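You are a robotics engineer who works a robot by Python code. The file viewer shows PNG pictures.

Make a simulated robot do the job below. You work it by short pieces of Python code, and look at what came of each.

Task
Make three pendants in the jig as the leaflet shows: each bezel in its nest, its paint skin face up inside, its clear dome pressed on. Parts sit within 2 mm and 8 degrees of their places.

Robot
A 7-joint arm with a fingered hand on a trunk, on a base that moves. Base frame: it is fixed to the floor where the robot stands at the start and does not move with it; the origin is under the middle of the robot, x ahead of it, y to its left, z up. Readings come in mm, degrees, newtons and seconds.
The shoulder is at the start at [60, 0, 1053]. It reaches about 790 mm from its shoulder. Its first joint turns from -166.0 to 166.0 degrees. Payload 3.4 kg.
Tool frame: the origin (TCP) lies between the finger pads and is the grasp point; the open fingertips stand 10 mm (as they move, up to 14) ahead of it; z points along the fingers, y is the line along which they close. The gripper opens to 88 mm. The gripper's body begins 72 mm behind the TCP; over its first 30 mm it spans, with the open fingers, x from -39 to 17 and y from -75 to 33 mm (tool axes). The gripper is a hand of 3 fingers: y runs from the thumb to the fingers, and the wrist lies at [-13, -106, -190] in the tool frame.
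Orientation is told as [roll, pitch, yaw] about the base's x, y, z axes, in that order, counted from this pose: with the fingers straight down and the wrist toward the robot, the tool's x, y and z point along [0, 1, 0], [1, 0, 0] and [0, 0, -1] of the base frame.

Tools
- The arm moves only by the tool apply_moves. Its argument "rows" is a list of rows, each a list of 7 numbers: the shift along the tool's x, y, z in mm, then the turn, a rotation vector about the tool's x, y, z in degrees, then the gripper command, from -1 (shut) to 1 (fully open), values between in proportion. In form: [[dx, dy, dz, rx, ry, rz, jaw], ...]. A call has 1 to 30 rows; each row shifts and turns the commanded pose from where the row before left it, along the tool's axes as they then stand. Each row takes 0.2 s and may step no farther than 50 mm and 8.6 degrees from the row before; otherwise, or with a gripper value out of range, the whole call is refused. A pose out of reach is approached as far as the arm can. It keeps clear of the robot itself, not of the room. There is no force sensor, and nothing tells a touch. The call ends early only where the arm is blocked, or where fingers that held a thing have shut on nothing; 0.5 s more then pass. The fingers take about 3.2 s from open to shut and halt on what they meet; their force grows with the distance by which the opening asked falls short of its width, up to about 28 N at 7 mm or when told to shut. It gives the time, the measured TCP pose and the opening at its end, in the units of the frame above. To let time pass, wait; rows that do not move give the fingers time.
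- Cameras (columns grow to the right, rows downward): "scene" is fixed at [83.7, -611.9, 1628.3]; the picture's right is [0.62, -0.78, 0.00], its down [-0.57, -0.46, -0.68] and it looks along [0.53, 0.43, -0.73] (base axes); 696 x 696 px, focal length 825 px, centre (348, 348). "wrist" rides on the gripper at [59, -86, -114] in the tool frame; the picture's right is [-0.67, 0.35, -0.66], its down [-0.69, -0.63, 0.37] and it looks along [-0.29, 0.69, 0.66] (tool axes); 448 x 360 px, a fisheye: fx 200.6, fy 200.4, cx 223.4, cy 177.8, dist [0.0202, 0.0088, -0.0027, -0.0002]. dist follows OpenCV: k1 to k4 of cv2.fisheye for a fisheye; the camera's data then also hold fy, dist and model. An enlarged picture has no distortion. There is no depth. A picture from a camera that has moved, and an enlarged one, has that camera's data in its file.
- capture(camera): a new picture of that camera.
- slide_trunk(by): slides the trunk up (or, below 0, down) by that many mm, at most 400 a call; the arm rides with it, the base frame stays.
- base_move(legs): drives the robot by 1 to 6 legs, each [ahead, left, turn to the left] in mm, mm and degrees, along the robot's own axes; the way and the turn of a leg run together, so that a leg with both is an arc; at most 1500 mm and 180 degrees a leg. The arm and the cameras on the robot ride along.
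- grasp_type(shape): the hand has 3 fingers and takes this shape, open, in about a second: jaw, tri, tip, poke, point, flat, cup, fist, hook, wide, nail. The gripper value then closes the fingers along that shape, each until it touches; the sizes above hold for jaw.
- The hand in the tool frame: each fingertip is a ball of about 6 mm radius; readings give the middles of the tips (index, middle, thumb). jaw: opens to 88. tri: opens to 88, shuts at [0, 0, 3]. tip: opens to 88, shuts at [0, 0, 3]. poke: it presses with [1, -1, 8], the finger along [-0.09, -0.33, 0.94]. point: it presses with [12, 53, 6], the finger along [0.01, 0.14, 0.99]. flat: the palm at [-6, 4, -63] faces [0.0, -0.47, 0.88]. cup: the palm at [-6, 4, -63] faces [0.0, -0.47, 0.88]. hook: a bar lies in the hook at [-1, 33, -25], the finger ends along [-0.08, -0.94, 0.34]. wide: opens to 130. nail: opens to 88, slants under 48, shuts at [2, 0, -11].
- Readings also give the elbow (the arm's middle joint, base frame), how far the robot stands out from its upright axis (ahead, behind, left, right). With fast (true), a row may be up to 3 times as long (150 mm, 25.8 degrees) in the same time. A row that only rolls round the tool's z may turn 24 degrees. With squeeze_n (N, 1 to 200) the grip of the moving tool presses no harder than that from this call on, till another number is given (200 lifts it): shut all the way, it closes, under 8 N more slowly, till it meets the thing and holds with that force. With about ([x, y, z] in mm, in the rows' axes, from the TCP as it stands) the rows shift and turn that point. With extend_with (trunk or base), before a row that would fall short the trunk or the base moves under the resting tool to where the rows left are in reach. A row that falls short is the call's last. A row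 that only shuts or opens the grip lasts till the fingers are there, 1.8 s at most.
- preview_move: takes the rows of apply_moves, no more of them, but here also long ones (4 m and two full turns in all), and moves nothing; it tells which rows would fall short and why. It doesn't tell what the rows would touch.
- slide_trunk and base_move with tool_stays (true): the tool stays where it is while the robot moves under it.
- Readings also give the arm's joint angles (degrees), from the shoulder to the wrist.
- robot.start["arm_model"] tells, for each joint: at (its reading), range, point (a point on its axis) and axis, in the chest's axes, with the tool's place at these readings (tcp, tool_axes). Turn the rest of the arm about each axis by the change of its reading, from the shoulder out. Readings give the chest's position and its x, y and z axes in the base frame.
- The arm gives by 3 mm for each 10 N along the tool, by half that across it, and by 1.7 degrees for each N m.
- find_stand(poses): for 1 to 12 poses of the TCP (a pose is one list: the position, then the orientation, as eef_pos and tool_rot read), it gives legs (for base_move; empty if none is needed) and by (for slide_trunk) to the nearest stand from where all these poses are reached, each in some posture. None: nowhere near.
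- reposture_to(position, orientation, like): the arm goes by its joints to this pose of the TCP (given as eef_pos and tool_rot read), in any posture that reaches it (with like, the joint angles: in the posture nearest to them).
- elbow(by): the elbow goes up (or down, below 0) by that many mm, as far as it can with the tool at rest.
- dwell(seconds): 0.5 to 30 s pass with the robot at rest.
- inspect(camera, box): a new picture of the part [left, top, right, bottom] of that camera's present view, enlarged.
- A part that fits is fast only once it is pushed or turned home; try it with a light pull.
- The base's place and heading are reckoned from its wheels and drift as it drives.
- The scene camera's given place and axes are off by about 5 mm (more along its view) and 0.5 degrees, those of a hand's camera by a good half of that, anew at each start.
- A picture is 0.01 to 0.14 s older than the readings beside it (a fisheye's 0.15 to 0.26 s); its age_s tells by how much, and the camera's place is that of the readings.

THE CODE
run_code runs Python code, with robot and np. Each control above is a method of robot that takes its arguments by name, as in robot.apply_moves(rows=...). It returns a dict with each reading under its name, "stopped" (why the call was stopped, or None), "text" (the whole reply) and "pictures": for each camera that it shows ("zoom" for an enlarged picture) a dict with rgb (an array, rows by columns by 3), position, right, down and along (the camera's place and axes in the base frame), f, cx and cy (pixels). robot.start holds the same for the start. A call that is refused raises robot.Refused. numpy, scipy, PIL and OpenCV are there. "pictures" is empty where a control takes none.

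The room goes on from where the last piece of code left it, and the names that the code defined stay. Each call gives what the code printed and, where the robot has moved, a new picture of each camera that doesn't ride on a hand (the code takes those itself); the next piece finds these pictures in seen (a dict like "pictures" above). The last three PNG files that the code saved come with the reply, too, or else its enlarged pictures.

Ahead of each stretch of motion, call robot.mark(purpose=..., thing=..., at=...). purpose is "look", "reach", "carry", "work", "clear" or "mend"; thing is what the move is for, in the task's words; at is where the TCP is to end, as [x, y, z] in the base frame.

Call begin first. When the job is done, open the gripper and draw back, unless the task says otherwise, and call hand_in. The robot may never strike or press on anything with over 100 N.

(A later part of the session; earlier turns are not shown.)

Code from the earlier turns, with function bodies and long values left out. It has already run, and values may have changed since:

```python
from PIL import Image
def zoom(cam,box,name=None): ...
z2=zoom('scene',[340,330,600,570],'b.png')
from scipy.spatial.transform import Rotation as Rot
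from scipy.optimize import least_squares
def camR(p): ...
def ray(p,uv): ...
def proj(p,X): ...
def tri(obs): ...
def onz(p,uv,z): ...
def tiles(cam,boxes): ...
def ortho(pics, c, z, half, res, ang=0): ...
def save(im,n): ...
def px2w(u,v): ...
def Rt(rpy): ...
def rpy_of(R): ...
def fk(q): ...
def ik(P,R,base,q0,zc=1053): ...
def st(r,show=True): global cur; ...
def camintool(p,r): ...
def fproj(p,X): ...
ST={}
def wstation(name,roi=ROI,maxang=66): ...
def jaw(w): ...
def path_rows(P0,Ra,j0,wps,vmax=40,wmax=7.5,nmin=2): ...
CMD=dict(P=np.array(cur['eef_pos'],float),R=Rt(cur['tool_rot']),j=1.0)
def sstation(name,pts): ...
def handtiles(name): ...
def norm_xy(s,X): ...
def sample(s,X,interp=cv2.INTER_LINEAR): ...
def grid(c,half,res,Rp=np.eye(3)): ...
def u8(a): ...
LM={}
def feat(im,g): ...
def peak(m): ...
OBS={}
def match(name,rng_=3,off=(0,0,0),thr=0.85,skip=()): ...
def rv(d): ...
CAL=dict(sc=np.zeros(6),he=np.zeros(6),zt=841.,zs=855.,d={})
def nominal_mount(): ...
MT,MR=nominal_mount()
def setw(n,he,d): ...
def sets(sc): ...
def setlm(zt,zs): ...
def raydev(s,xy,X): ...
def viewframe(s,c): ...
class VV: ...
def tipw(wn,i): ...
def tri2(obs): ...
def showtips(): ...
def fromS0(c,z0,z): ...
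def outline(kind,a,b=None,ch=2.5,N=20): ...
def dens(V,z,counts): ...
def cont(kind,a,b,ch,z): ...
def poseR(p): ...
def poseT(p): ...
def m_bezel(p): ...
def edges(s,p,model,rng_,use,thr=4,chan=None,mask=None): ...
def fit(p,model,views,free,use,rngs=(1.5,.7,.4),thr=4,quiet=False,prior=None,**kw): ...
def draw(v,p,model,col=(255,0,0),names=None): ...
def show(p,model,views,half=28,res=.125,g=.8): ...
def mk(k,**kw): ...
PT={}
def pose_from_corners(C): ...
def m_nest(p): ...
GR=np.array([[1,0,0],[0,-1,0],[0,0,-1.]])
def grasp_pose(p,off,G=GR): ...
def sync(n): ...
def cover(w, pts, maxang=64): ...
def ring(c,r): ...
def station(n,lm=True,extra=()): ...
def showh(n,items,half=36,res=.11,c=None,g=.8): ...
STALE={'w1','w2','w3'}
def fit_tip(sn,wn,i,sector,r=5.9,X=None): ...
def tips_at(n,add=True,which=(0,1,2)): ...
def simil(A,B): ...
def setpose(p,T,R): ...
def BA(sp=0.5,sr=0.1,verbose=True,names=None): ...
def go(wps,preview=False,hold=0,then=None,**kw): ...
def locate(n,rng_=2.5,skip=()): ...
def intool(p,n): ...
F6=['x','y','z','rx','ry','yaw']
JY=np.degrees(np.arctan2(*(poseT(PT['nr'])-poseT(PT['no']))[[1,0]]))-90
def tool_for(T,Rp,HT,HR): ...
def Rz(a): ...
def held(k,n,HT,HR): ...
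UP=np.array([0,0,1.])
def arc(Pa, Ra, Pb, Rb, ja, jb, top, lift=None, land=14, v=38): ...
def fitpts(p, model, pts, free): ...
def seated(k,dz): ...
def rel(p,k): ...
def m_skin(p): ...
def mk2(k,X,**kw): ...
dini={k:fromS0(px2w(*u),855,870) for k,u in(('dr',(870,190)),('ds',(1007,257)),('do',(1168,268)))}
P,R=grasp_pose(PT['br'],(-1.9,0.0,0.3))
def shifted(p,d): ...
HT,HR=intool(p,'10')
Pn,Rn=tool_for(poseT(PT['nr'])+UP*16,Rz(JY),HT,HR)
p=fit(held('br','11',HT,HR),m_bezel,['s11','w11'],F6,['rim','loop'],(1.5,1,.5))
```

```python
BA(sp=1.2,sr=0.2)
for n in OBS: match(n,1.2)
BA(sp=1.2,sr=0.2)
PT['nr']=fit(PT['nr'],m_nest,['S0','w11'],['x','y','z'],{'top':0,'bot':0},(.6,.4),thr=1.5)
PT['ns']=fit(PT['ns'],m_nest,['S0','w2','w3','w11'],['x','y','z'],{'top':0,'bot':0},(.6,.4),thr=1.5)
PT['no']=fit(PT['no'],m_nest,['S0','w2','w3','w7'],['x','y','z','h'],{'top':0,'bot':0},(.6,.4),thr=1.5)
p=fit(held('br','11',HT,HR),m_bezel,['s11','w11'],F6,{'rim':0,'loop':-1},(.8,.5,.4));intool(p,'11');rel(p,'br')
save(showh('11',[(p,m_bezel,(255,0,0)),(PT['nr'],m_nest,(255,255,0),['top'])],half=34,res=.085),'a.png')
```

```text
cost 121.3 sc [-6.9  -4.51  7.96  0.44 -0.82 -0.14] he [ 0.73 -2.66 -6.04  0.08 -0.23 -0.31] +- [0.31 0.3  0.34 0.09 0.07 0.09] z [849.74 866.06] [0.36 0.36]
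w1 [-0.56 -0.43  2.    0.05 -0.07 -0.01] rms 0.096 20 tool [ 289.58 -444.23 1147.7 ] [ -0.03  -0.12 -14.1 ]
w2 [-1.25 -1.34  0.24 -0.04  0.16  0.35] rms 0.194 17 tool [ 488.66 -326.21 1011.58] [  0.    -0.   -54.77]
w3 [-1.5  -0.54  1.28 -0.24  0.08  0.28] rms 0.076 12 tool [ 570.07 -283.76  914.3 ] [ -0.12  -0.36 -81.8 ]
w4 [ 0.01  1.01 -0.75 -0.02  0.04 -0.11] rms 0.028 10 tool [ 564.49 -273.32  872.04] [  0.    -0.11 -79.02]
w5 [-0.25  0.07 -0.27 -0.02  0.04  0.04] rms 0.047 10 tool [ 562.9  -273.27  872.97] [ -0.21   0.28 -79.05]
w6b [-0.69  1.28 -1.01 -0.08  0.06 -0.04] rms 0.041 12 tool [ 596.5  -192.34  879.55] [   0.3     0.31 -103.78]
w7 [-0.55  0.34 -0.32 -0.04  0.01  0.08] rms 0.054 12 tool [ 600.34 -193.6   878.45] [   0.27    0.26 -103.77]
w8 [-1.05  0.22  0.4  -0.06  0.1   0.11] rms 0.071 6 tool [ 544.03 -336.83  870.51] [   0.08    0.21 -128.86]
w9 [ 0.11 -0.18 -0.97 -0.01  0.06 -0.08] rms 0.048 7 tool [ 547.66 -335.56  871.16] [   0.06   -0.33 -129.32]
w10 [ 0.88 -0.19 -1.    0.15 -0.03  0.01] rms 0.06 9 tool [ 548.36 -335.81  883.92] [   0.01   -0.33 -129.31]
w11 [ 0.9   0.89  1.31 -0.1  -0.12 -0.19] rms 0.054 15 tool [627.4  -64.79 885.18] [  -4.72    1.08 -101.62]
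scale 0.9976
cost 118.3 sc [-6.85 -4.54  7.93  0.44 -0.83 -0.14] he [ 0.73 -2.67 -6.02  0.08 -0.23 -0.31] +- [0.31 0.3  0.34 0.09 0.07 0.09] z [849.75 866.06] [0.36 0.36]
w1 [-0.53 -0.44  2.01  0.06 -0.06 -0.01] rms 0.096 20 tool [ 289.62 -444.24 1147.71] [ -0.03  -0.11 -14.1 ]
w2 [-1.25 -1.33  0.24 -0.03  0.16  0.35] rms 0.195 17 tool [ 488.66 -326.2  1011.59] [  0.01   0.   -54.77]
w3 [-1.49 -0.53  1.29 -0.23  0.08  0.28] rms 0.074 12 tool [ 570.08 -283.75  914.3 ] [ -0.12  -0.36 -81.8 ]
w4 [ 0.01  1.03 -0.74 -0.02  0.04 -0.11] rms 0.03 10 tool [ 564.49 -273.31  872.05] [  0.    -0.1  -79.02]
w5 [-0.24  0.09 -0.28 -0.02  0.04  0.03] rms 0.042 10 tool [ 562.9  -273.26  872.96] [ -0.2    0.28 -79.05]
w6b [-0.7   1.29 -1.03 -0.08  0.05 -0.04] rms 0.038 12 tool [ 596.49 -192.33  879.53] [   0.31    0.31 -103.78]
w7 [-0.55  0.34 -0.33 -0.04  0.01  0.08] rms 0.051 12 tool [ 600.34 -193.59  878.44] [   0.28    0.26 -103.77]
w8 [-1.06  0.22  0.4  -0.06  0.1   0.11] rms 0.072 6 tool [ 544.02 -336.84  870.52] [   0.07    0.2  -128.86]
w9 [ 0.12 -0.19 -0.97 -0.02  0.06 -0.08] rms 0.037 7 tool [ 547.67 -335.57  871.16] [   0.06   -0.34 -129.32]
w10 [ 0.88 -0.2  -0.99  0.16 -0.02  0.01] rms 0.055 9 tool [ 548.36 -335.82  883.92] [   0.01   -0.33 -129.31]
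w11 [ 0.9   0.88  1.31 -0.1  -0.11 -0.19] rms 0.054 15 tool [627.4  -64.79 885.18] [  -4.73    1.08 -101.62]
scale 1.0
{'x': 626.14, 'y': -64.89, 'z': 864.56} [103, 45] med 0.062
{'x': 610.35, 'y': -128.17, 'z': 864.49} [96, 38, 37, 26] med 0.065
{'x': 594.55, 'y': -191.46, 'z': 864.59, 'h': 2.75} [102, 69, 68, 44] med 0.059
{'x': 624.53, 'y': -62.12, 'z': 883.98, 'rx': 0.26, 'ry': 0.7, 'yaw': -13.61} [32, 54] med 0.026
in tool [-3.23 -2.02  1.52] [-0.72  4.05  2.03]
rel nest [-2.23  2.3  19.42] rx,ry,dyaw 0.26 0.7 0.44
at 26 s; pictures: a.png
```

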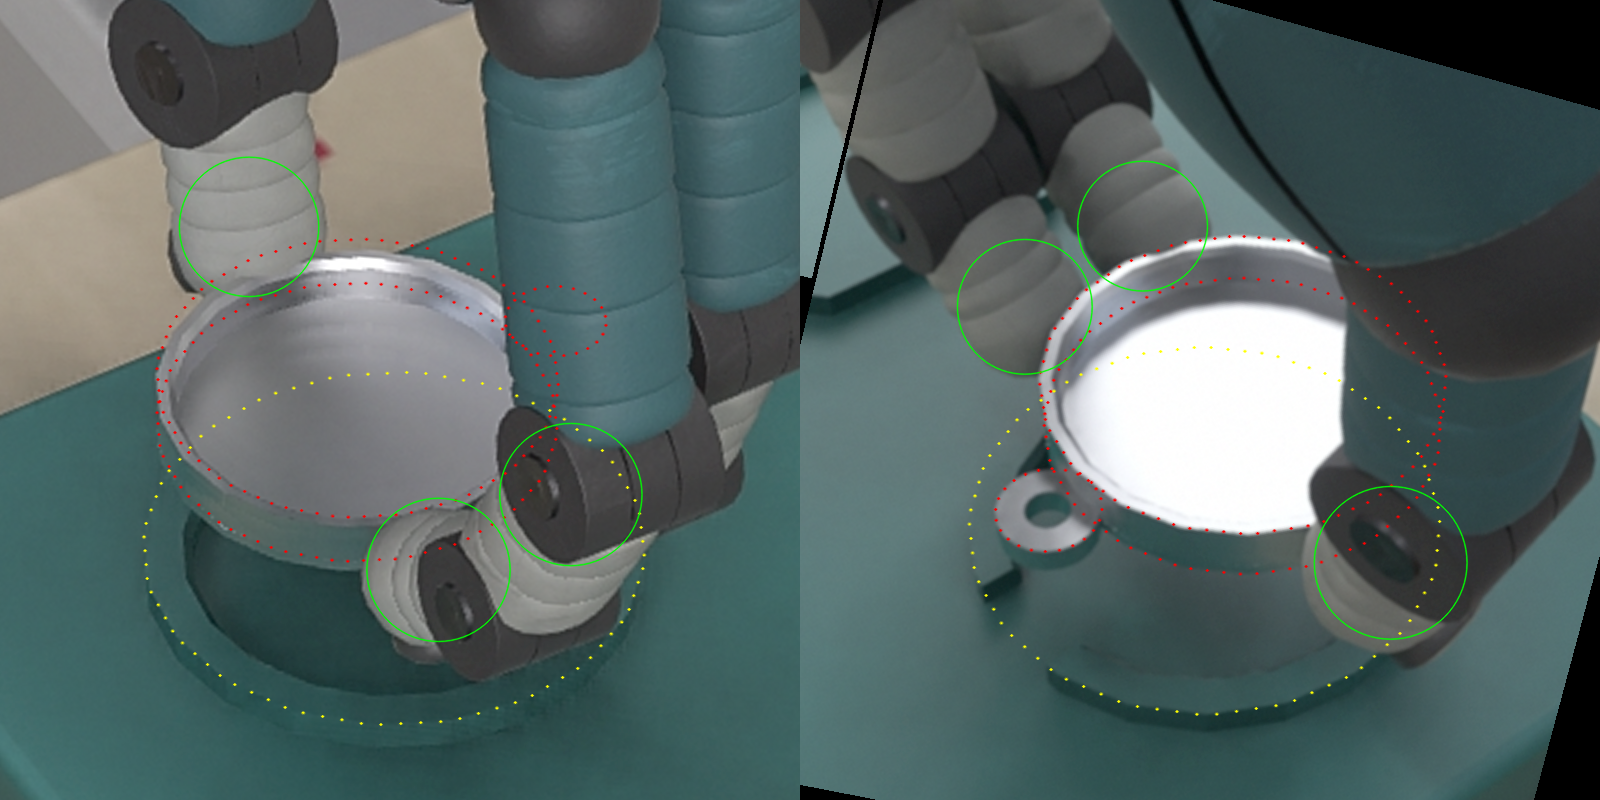

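```python
def score(p,model,views,use):
    R,T=poseR(p),poseT(p);tot=[]
    for v in views:
        s=ST[v];sc=0
        for c in model(p):
            if c['name'] not in use: continue
            P=c['P']@R.T+T;N=c['N']@R.T;vd=s['P']-P;vd/=np.linalg.norm(vd,axis=1)[:,None];fac=(vd*N).sum(1);ok=c.get('m',np.ones(len(P),bool)).copy()
            if c.get('vis')=='near': ok&=fac>.15
            if c.get('vis')=='far': ok&=fac<-.05
            I=sample(s,np.stack([P-.25*N,P+.25*N]));g=np.linalg.norm(I[0]-I[1],axis=-1);sc+=np.sqrt(np.minimum(g,100))[ok].sum()
        tot.append(sc)
    return np.array(tot)
def track(p,model,n,use,free=F6,offs=(-2,-1,0,1,2),r0=(1.5,.8),**kw):
    vs=['s'+n,'w'+n];p=fit(p,model,vs,free,use,r0,quiet=True,**kw) if r0 else p
    d=poseT(p)-ST['w'+n]['P'];d/=np.linalg.norm(d);c=[]
    for o in offs:
        q=fit(shifted(p,d*o),model,vs,free,use,(.6,.4,.4),quiet=True,**kw);c.append((score(q,model,vs,use).sum(),q))
    print([round(float(a)) for a,_ in c]);q=max(c,key=lambda t:t[0])[1];return fit(q,model,vs,free,use,(.4,),**kw)
UB={'rim':0,'loop':0,'bot':0}
p=track(p,m_bezel,'11',UB,r0=None,thr=3);HT,HR=intool(p,'11');rel(p,'br')
save(showh('11',[(p,m_bezel,(255,0,0)),(PT['nr'],m_nest,(255,255,0),['top'])],half=34,res=.085),'a.png')
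print([tipw('w11',i)-poseT(p) for i in range(3)])
```

```text
[917, 937, 999, 1221, 1060]
{'x': 624.11, 'y': -62.5, 'z': 883.35, 'rx': -0.35, 'ry': 0.61, 'yaw': -13.42} [76, 69] med 0.029
in tool [-3.52 -1.55  2.16] [-1.34  4.13  1.87]
rel nest [-2.55  1.83 18.79] rx,ry,dyaw -0.35 0.61 0.63
[array([  4.64, -20.89,  -1.53]), array([ -9.81, -19.55,  -1.27]), array([ 7.85, 21.12, -0.71])]
at 26 s; pictures: a.png
```

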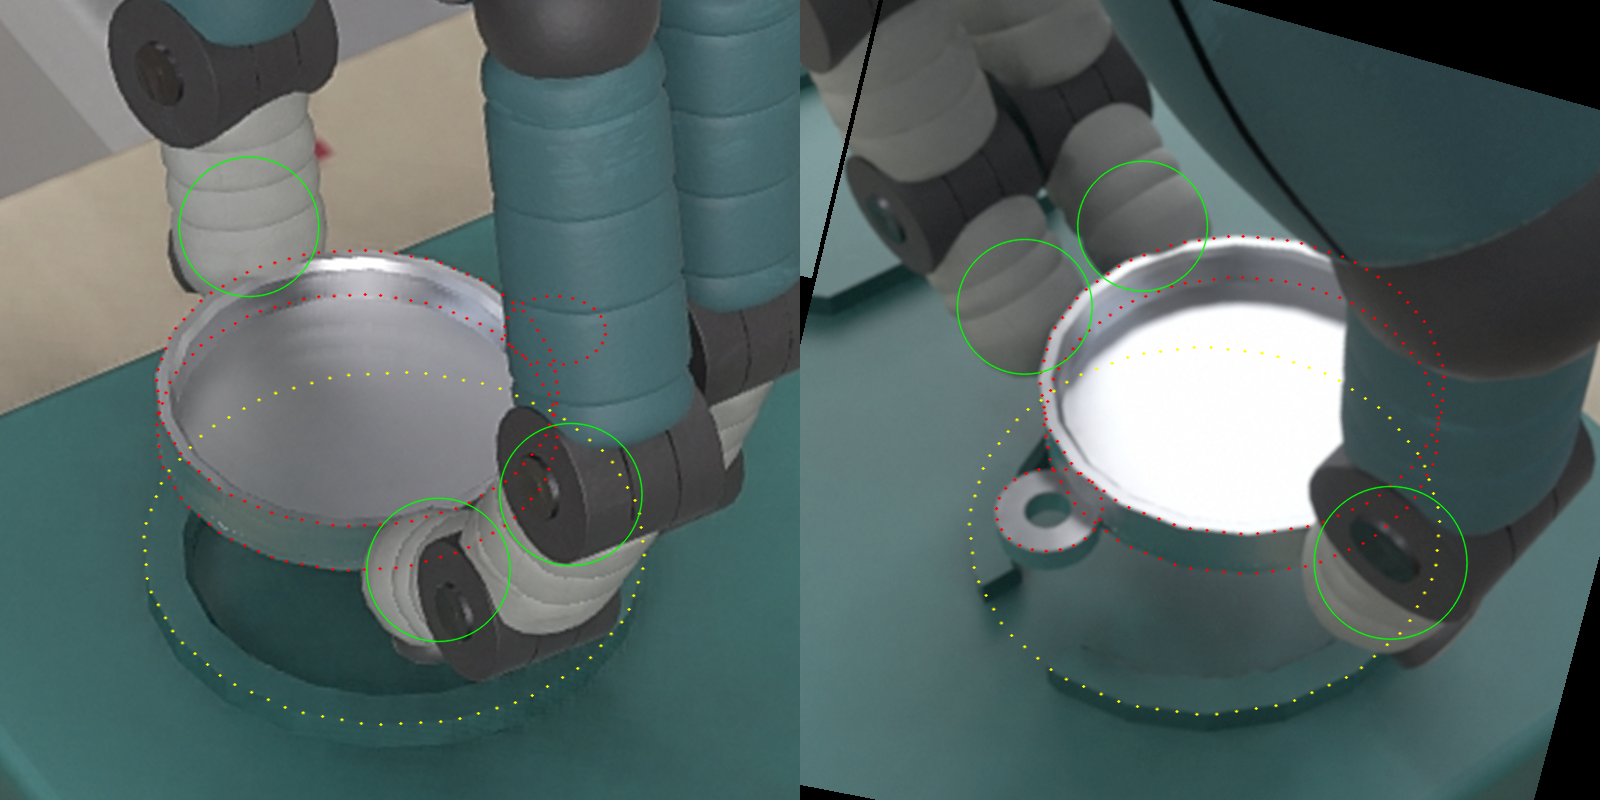

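```python
def locate(n,rng_=3,skip=()):
    wn='w'+n;s=ST[wn];d=np.zeros(6)
    for rg in(rng_,1.2):
        o=match(wn,rg,skip=tuple(skip)+tuple(GONE))
        def f(d):
            setw(wn,CAL['he'],d);res=[d[:3]/1.5,d[3:]/.2,(s['Pt']-s['read']['eef_pos'])/1.5,np.degrees(Rot.from_matrix(s['Rt']@Rt(s['read']['tool_rot']).T).as_rotvec())/.2]
            for k,v in o.items():
                e,dist=raydev(s,v[0],LM[k]['X']);e=e/(.04+dist*1.5e-4);res.append(e/(1+e@e/9)**.25)
            return np.concatenate(res)
        d=least_squares(f,d).x;f(d);CAL['d'][wn]=d
    print('locate',wn,d,len(o),'rms',np.sqrt(np.mean([np.sum(raydev(s,v[0],LM[k]['X'])[0]**2) for k,v in o.items()])).round(3) if o else None,'tool',s['Pt'],rpy_of(s['Rt']),'err',s['Pt']-CMD['P'])
GONE=set()
def toolview(n,c=(0,0,3),half=30,res=.1):
    w=ST['w'+n];z=(MT-np.array(c));z/=np.linalg.norm(z);up=np.array([0,0,-1.])+z*z[2];up/=np.linalg.norm(up);F=w['Rt']@np.stack([up,np.cross(z,up),z],1)
    return u8(sample(w,grid(w['Pt']+w['Rt']@np.array(c,float),half,res,F)))
sync('w11')
Pn,Rn=tool_for(poseT(PT['nr'])+UP*9,Rz(JY),HT,HR)
go([(Pn+UP*3,Rn,-1,6),(Pn,Rn,-1,4)],hold=2)
station('12',extra=[poseT(PT['nr'])]);locate('12')
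p=track(held('br','12',HT,HR),m_bezel,'12',UB,offs=(-1,0,1),r0=None,thr=3);intool(p,'12');rel(p,'br')
save(showh('12',[(p,m_bezel,(255,0,0)),(PT['nr'],m_nest,(255,255,0),['top'])],half=34,res=.085),'a.png')
a,b,c=[toolview(n).mean(-1) for n in('10','11','12')]
save(u8(np.stack([a,b,c],-1)),'b.png')
```

```text
t 26.7 pos [627.4, -68.8, 873.4] rot [-4.0, 1.0, -102.2] w 28.4 tips [[5.3, 18.0, 2.6], [-8.9, 18.1, 3.4], [0.0, -23.8, 3.0]] q [103.1, -42.9, 125.2, 107.0, 3.0, 64.2, 109.9] stopped None
tiles 12 tool by cam [629.86 -70.75 874.78] [  -4.02    1.16 -102.2 ] cmd [629.38 -67.22 875.43] [  -4.11    1.41 -102.24]
locate w12 [-1.14  2.12 -0.65  0.01 -0.06  0.09] 16 rms 0.054 tool [628.71 -68.62 874.13] [  -3.97    1.18 -102.1 ] err [-0.66 -1.4  -1.3 ]
[1003, 1009, 1055]
{'x': 625.11, 'y': -66.66, 'z': 871.07, 'rx': -1.09, 'ry': -0.58, 'yaw': -12.82} [50, 69] med 0.088
in tool [-3.71 -1.1   3.35] [-2.25  4.55  0.79]
rel nest [-0.56 -1.97  6.5 ] rx,ry,dyaw -1.09 -0.58 1.23
at 27 s; pictures: scene, a.png, b.png
```

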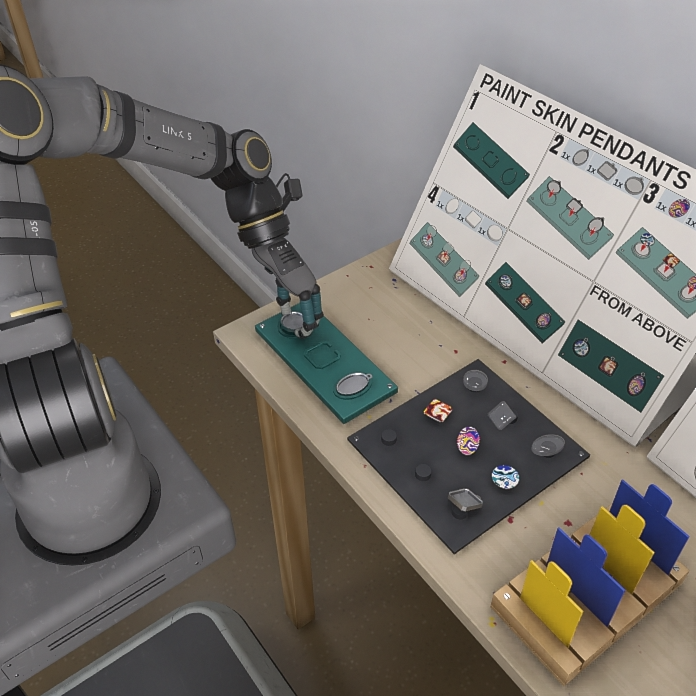

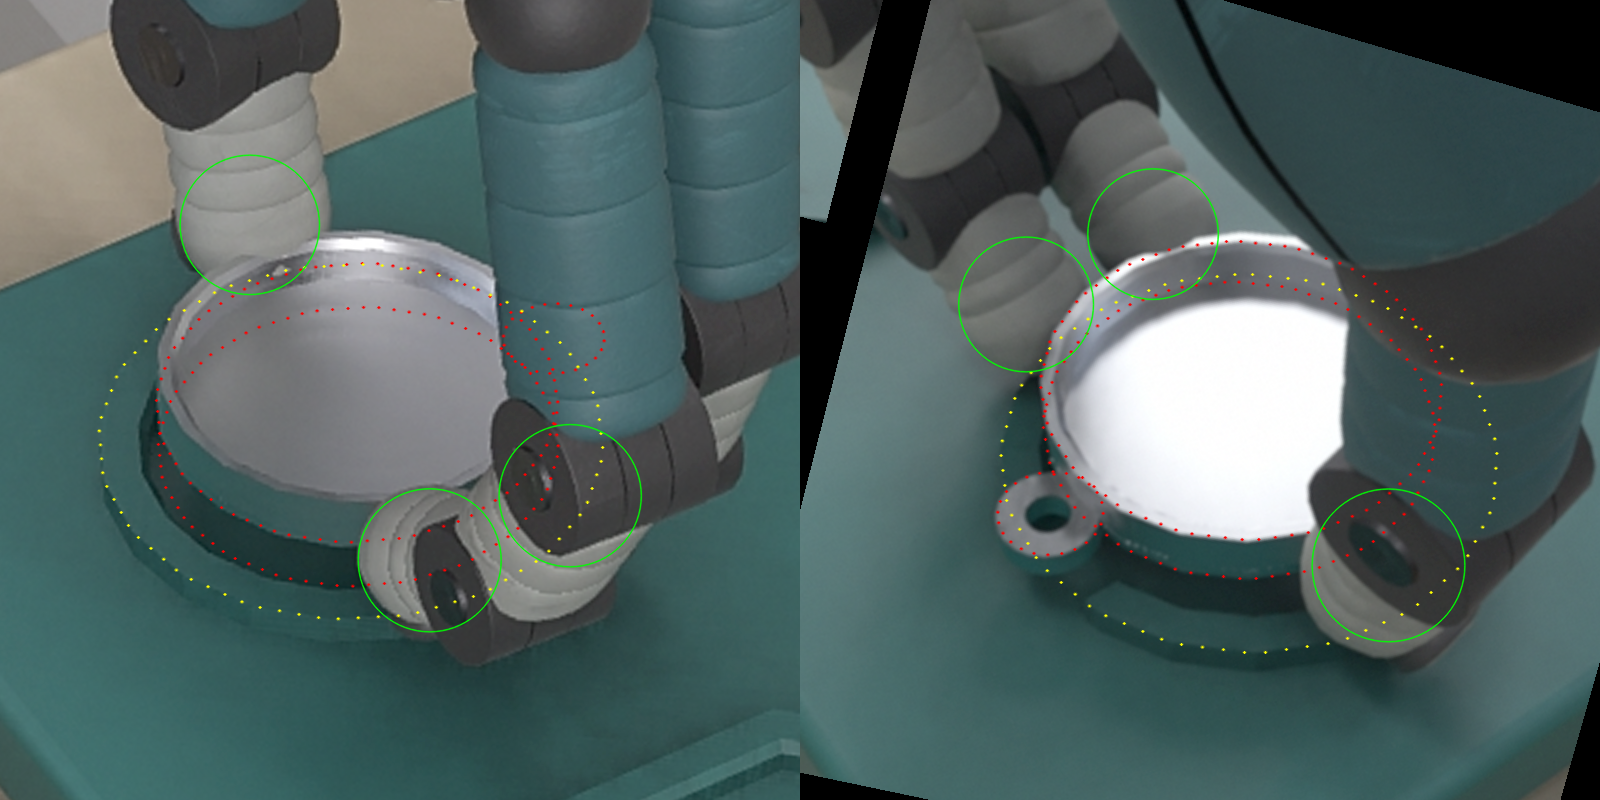

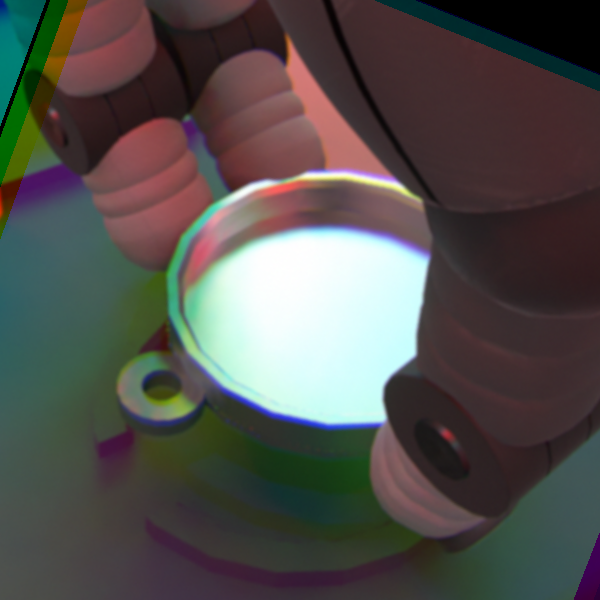

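```python
print([t['position'] for t in ST['w12']['tiles']][::3],[t['age_s'] for t in ST['w12']['tiles']][:4])
print([t['position'] for t in ST['w11']['tiles']][::3])
station('13',extra=[poseT(PT['nr'])]);locate('13')
p=track(held('br','13',HT,HR),m_bezel,'13',UB,offs=(-3,-2,-1,0,1),r0=None,thr=3);intool(p,'13');rel(p,'br')
save(showh('13',[(p,m_bezel,(255,0,0)),(PT['nr'],m_nest,(255,255,0),['top'])],half=34,res=.085),'a.png')
c=poseT(PT['nr'])+UP*8
a,b=[VV(ST[n],c,45,.12).im.mean(-1) for n in('s12','s13')];d=VV(ST['S0'],c,45,.12).im.mean(-1)
save(u8(np.stack([a,b,d],-1)*1.4),'b.png')
```

```text
[array([712.4,  -3.3, 985.8]), array([712.4,  -3.3, 985.8]), array([712.4,  -3.3, 985.8]), array([712.4,  -3.3, 985.8])] [0.256, 0.256, 0.256, 0.256]
[array([709.7,   2.6, 993.9]), array([709.7,   2.6, 993.9]), array([709.7,   2.6, 993.9]), array([709.7,   2.6, 993.9])]
tiles 12 tool by cam [629.86 -70.75 874.78] [  -4.02    1.16 -102.2 ] cmd [629.38 -67.22 875.43] [  -4.11    1.41 -102.24]
locate w13 [-1.14  2.13 -0.66  0.01 -0.06  0.09] 16 rms 0.056 tool [628.71 -68.62 874.12] [  -3.97    1.18 -102.1 ] err [-0.67 -1.4  -1.31]
[975, 1221, 1006, 1012, 1052]
{'x': 626.41, 'y': -65.39, 'z': 873.66, 'rx': -0.32, 'ry': 2.75, 'yaw': -14.47} [76, 64] med 0.052
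in tool [-2.89 -2.67  0.72] [-1.36  1.24  2.44]
rel nest [ 0.39 -0.42  9.09] rx,ry,dyaw -0.32 2.75 -0.42
at 27 s; pictures: a.png, b.png
```

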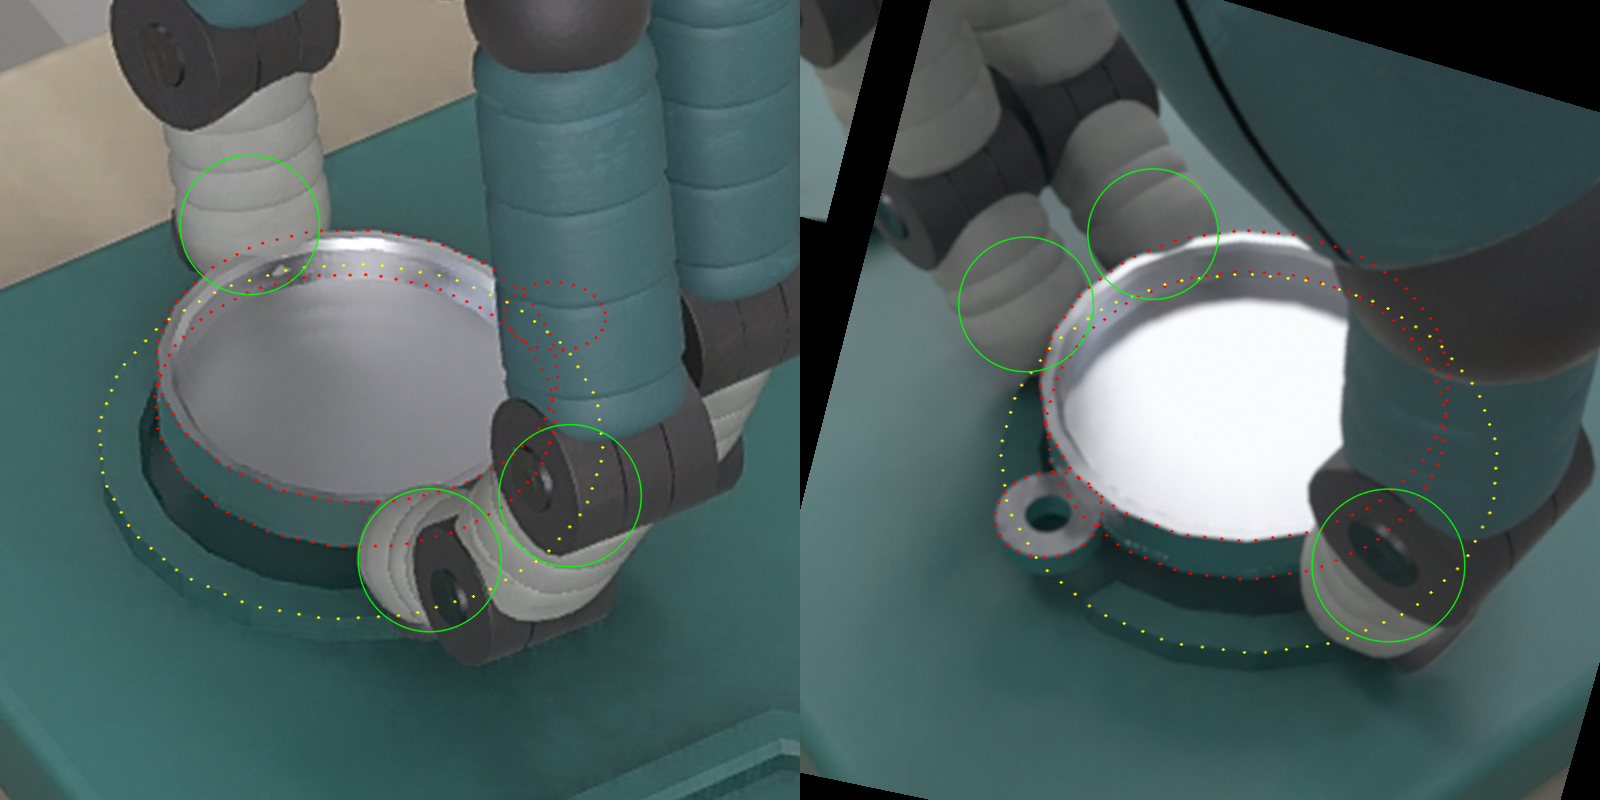

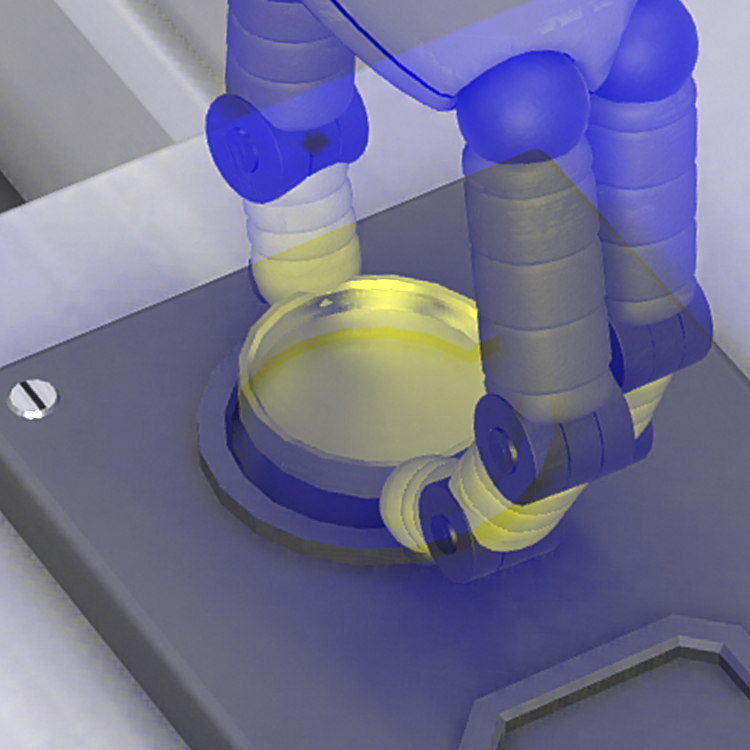

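```python
OBS.pop('w12');STALE.add('w11')
robot.mark(purpose='clear',thing='round bezel',at=list(map(float,CMD['P'])))
go([],then=jaw(48),hold=2)
station('14',extra=[poseT(PT['nr'])]);locate('14')
p=track(seated('br',2.8),m_bezel,'14',{'rim':-1,'loop':-1},offs=(-1,0,1),thr=3);rel(p,'br')
save(showh('14',[(p,m_bezel,(255,0,0),['rim','loop']),(PT['nr'],m_nest,(255,255,0),['top'])],half=36,res=.09),'a.png')
```

```text
t 28.5 pos [629.5, -69.1, 874.0] rot [-4.0, 1.3, -102.1] w 47.6 tips [[5.2, 29.5, 2.2], [-9.5, 30.3, 2.3], [0.3, -30.3, 1.5]] q [103.2, -43.0, 125.4, 107.1, 3.1, 63.9, 109.9] stopped None
tiles 12 tool by cam [630.88 -69.94 873.84] [  -3.98    1.29 -102.11] cmd [629.38 -67.22 875.43] [  -4.11    1.41 -102.24]
locate w14 [-1.6   1.51 -1.05 -0.07 -0.02  0.06] 16 rms 0.054 tool [629.29 -68.42 872.78] [  -3.95    1.23 -102.05] err [-0.09 -1.2  -2.64]
[961, 1385, 1040]
{'x': 626.21, 'y': -64.7, 'z': 867.43, 'rx': -0.18, 'ry': -0.07, 'yaw': -13.98} [75, 67] med 0.038
rel nest [0.03 0.2  2.86] rx,ry,dyaw -0.18 -0.07 0.07
at 29 s; pictures: scene, a.png
```

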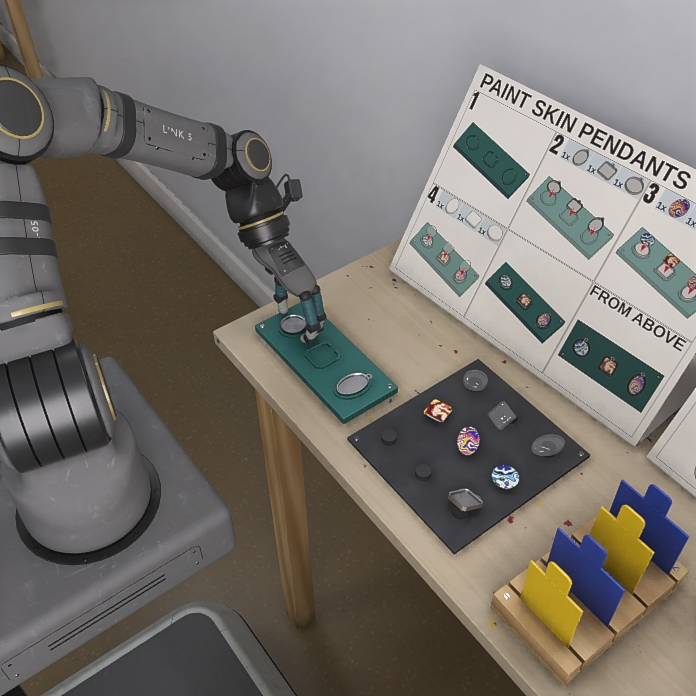

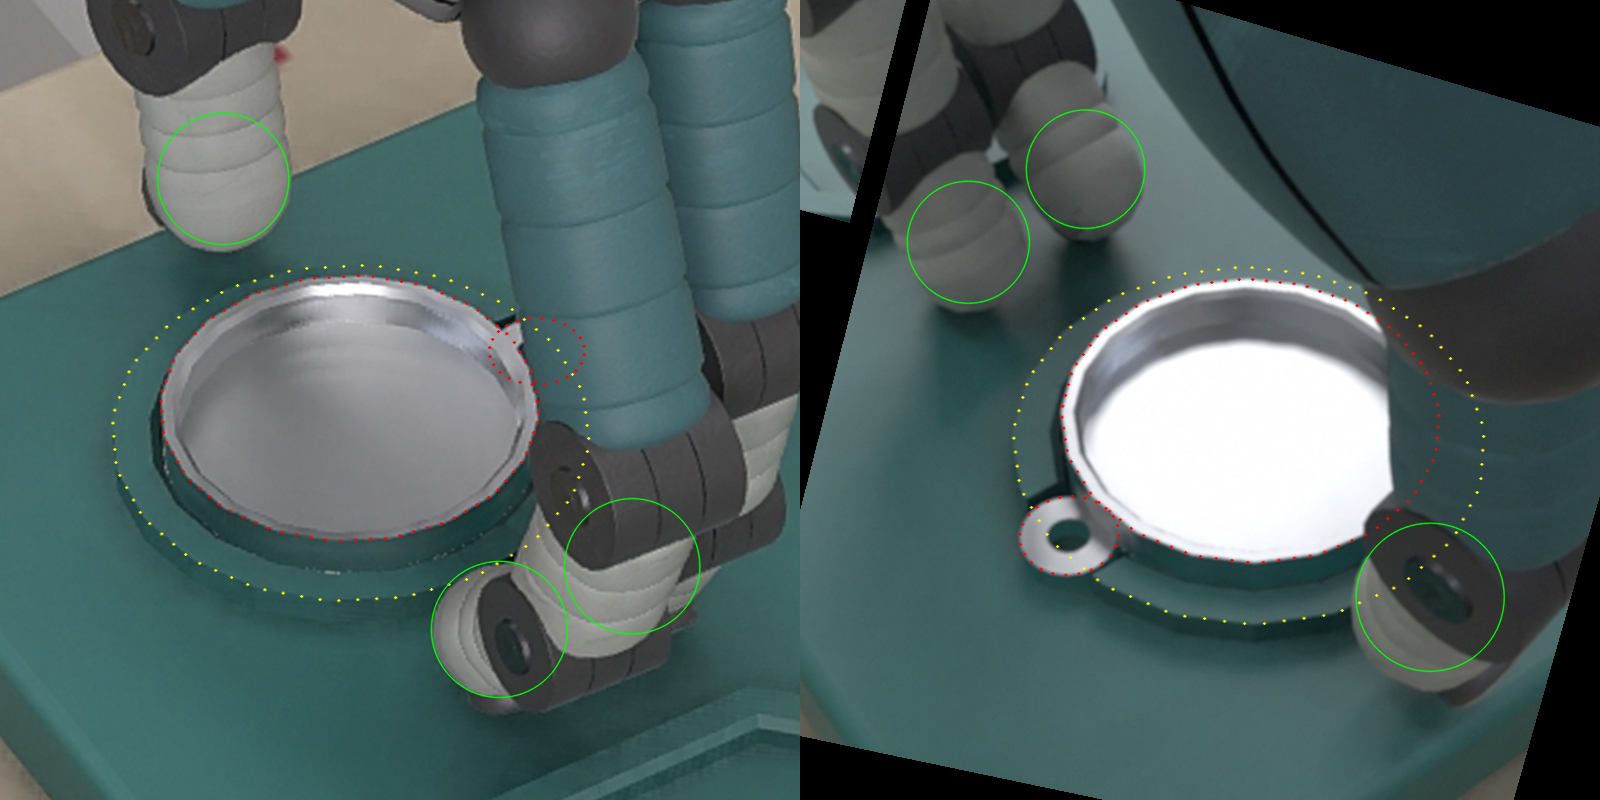

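```python
PT['br']=dict(p,rx=0,ry=0)
PT['bs']=fit(PT['bs'],m_bezel,['S0','w2'],F6,{'rim':-1,'loop':-1,'bot':-1},(.6,.4),thr=2)
B=np.vstack([m_bezel(PT['bs'])[2]['P'],m_bezel(PT['bs'])[1]['P']-[0,0,2.1]])@poseR(PT['bs']).T+poseT(PT['bs']);print('lowest',B[:,2].min())
G=Rot.from_euler('x',2.5,degrees=True).as_matrix()@GR
Pg,Rg=grasp_pose(PT['bs'],(0.3,-1.0,0.5),G);print(Pg,rpy_of(Rg))
for t in([5.2,25,2.8],[-9,25,3.2],[0,-25.3,2.6],[5.2,19,2.8],[-9,19,3.2],[0,-21,2.8],MT):
    X=Pg+Rg@np.array(t,float);print(X,poseR(PT['bs']).T@(X-poseT(PT['bs'])))
sync('w14')
Pa=Pg-Rg[:,2]*14
wp=arc(CMD['P'],CMD['R'],Pa,Rg,jaw(48),jaw(39),925,lift=UP*14,land=-Rg[:,2]*14)
rows=go(wp,preview=True);print(len(rows))
```

```text
{'x': 542.23, 'y': -393.14, 'z': 869.27, 'rx': -14.88, 'ry': 21.96, 'yaw': -22.49} [106, 103] med 0.021
lowest 856.0669509038023
[ 541.88 -393.94  870.04] [ -22.43  -11.47 -107.79]
[ 537.68 -419.28  870.52] [  4.9  -25.87  -3.43]
[ 525.34 -414.26  875.47] [ -9.3  -25.86  -3.83]
[ 548.37 -370.48  862.65] [-0.3  24.37 -1.04]
[ 539.48 -413.68  869.33] [  4.9  -19.88  -3.17]
[ 527.14 -408.66  874.28] [ -9.3  -19.86  -3.57]
[ 547.   -374.51  863.33] [-0.3  20.08 -1.43]
[ 665.43 -328.21  934.1 ] [ 58.3   79.54 117.78]
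every row is in reach
fingertips at the last pose, as now bent (base frame): [[542.0, -424.0, 882.0], [530.0, -419.0, 888.0], [556.0, -366.0, 874.0]]
14
at 29 s; pictures: scene
```

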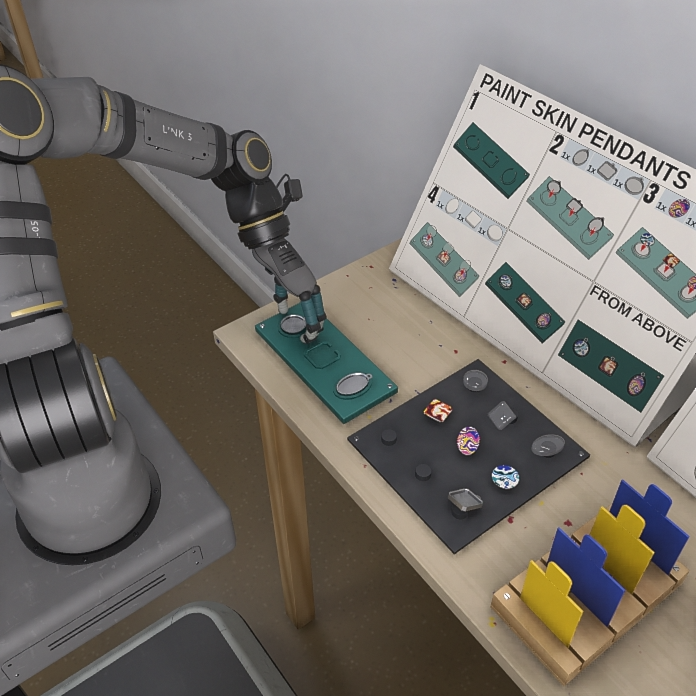

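```python
def m_rect(p):
    V=np.array([(p['a'],-p['b']),(p['a'],p['b']),(-p['a'],p['b']),(-p['a'],-p['b'])]);P,N=dens(V,0,[30]);return [dict(P=P,N=N,pol=1,name='top',vis='far')]
cs=np.array([fromS0(onz(z2,u,846)[:2],846,855) for u in[(20,316),(370,104),(669,362),(304,623)]]);c=cs.mean(0)
mat=fit(dict(x=c[0],y=c[1],z=855,yaw=JY,a=np.linalg.norm(cs[0]-cs[1])/2,b=np.linalg.norm(cs[1]-cs[2])/2),m_rect,['S0','w1','w2','w3','w4','w7','w8'],['x','y','z','yaw','a','b'],['top'],(2.5,1,.6))
robot.mark(purpose='reach',thing='square bezel',at=list(map(float,Pg)))
go(wp,hold=4)
station('15',extra=[poseT(PT['bs'])]);locate('15')
intool(PT['bs'],'15')
save(showh('15',[(PT['bs'],m_bezel,(255,0,0),['rim','loop'])],half=40,res=.1),'a.png')
Image.fromarray(ST['w15']['full']['rgb']).resize((896,720),Image.LANCZOS).save('b.png')
```

```text
{'x': 611.54, 'y': -350.8, 'z': 855.41, 'yaw': -14.04, 'a': 105.09, 'b': 95.0} [60, 60, 60, 56, 52, 55, 50] med 0.039
t 32.2 pos [546.9, -395.8, 881.4] rot [-22.7, -11.2, -107.9] w 39.9 tips [[5.5, 26.4, 3.6], [-8.3, 26.3, 3.1], [0.0, -25.0, 1.8]] q [146.9, -56.9, 119.7, 100.6, -5.9, 54.9, 76.0] stopped None
tiles 5 tool by cam [ 548.14 -397.25  883.45] [ -22.63  -11.18 -107.94] cmd [ 547.76 -393.12  882.72] [ -22.43  -11.47 -107.79]
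locate w15 [-0.06  0.97 -0.78 -0.12  0.01  0.04] 4 rms 0.024 tool [ 548.07 -396.28  882.67] [ -22.6   -11.29 -107.9 ] err [ 0.32 -3.16 -0.05]
in tool [-1.06 -3.79 14.42] [-2.7   0.19 -0.02]
at 32 s; pictures: scene, a.png, b.png
```

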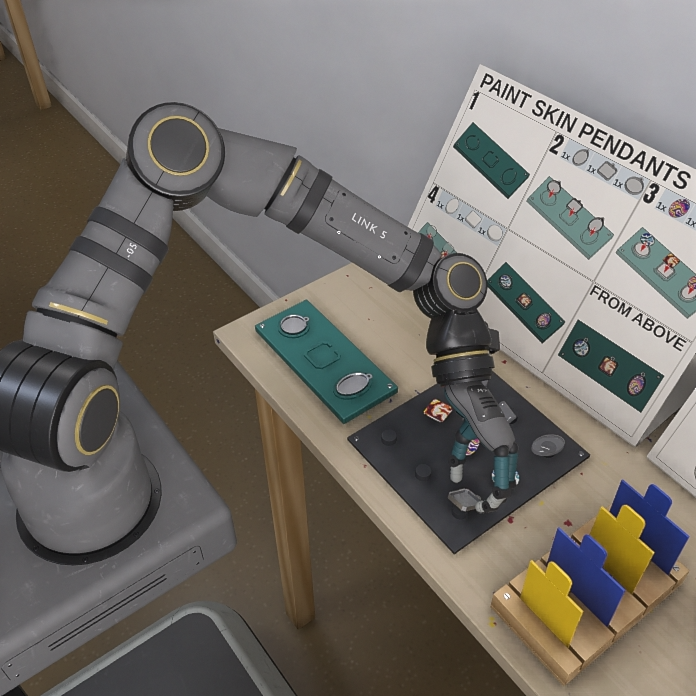

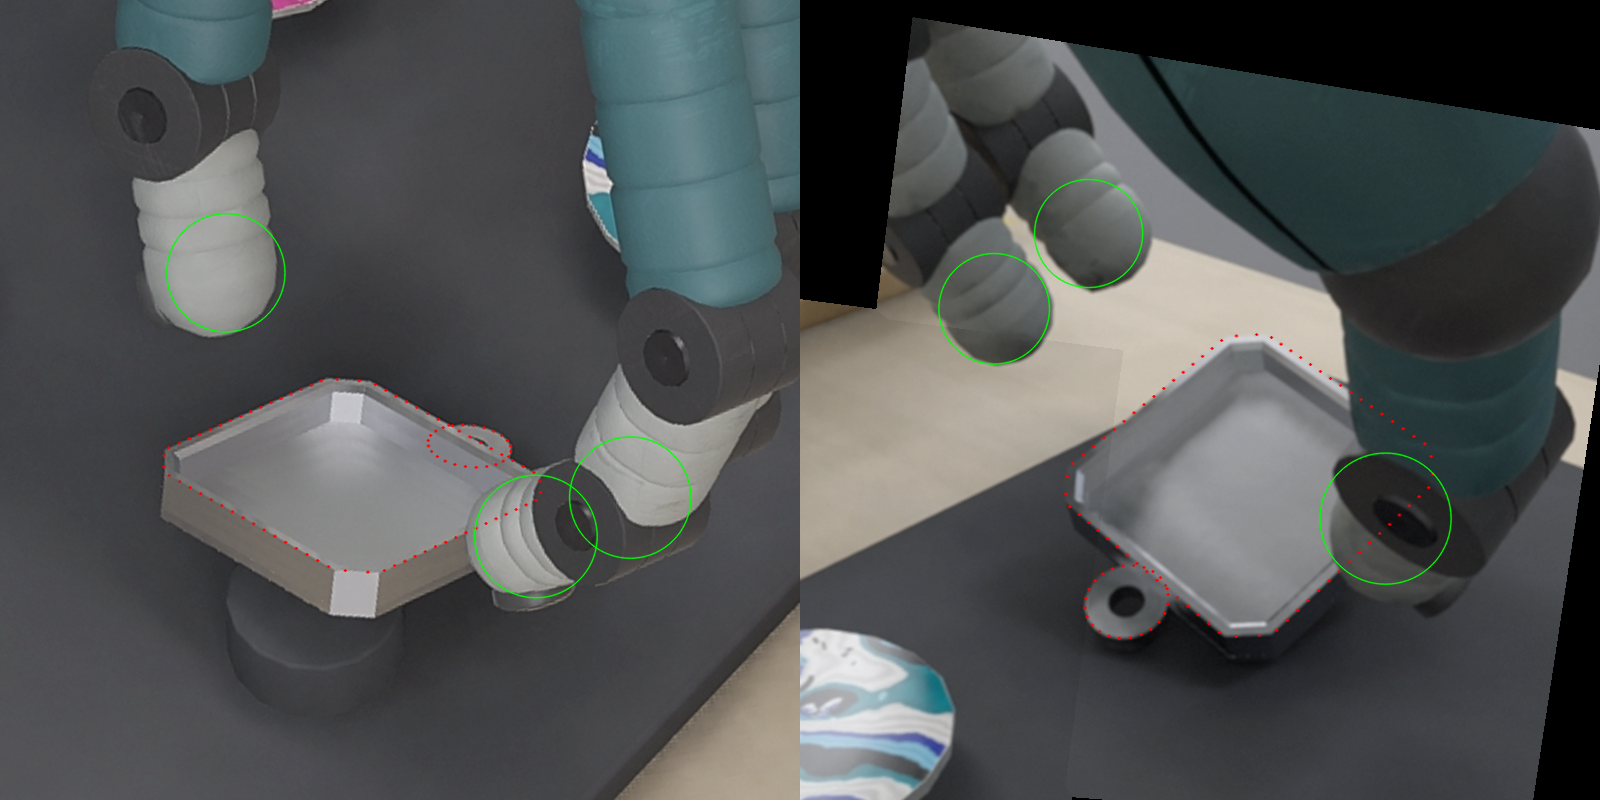

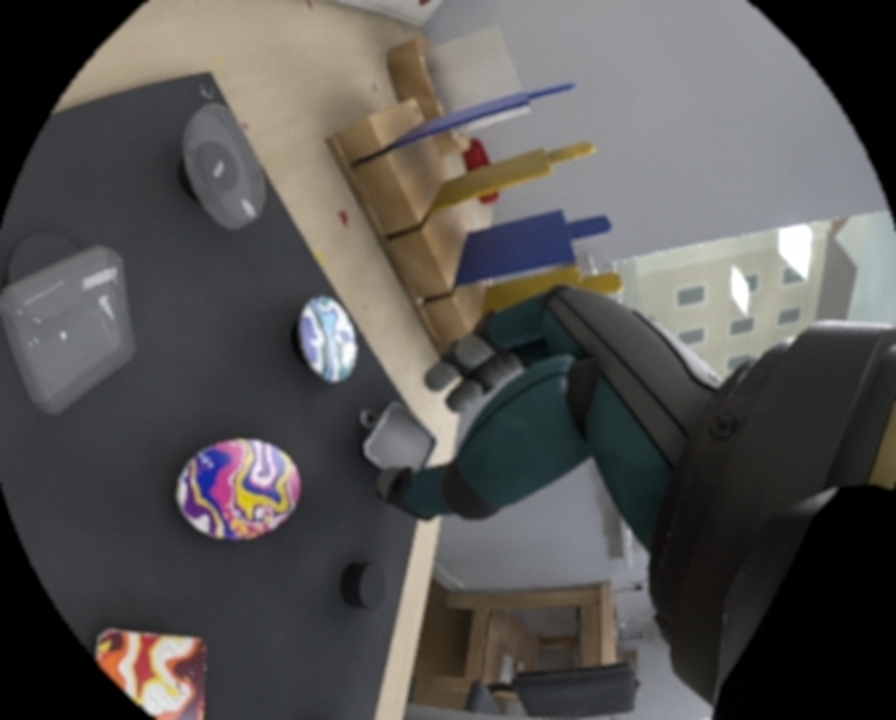

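```python
w=ST['w15'];w['tiles']+=tiles('wrist',cover(w['full'],[ring(dini['do'],26),ring(poseT(PT['sr']),20)]+[ring(dini['ds']+[a,b,-3],11) for a in(-10,10) for b in(-10,10)],66))
sync('w15')
Pg,Rg=grasp_pose(PT['bs'],(0.8,-1.0,0.6),G)
go([(Pg-Rg[:,2]*7,Rg,jaw(39),6),(Pg,Rg,jaw(39),5)],hold=3)
station('16');locate('16')
p=track(PT['bs'],m_bezel,'16',UB,offs=(-1,0,1),r0=None,thr=3);intool(p,'16')
print([poseR(p).T@(tipw('w16',i)-poseT(p)) for i in range(3)],tipw('w16',2))
save(showh('16',[(p,m_bezel,(255,0,0),['rim','loop'])],half=36,res=.09),'a.png')
```

```text
t 33.7 pos [542.3, -392.2, 871.4] rot [-22.6, -11.0, -108.0] w 39.8 tips [[5.5, 26.4, 3.6], [-8.3, 26.3, 3.1], [-0.8, -26.2, 1.5]] q [146.3, -57.7, 120.2, 102.4, -5.2, 53.2, 76.8] stopped None
tiles 5 tool by cam [ 542.16 -391.13  871.98] [ -22.68  -11.09 -107.89] cmd [ 541.5  -393.76  870.31] [ -22.43  -11.47 -107.79]
locate w16 [ 0.18 -1.07 -0.66 -0.08 -0.04 -0.03] 4 rms 0.049 tool [ 542.34 -392.21  871.32] [ -22.61  -11.15 -107.93] err [0.84 1.55 1.01]
[1029, 1661, 1049]
{'x': 542.2, 'y': -393.18, 'z': 869.33, 'rx': -14.73, 'ry': 22.06, 'yaw': -22.45} [102, 89] med 0.028
in tool [0.98 0.56 1.92] [-2.71  0.12 -0.05]
[array([  4.49, -25.73,  -2.91]), array([ -9.31, -25.65,  -2.38]), array([-1.75, 26.71,  1.68])] [ 548.94 -367.54  865.2 ]
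at 34 s; pictures: scene, a.png
```

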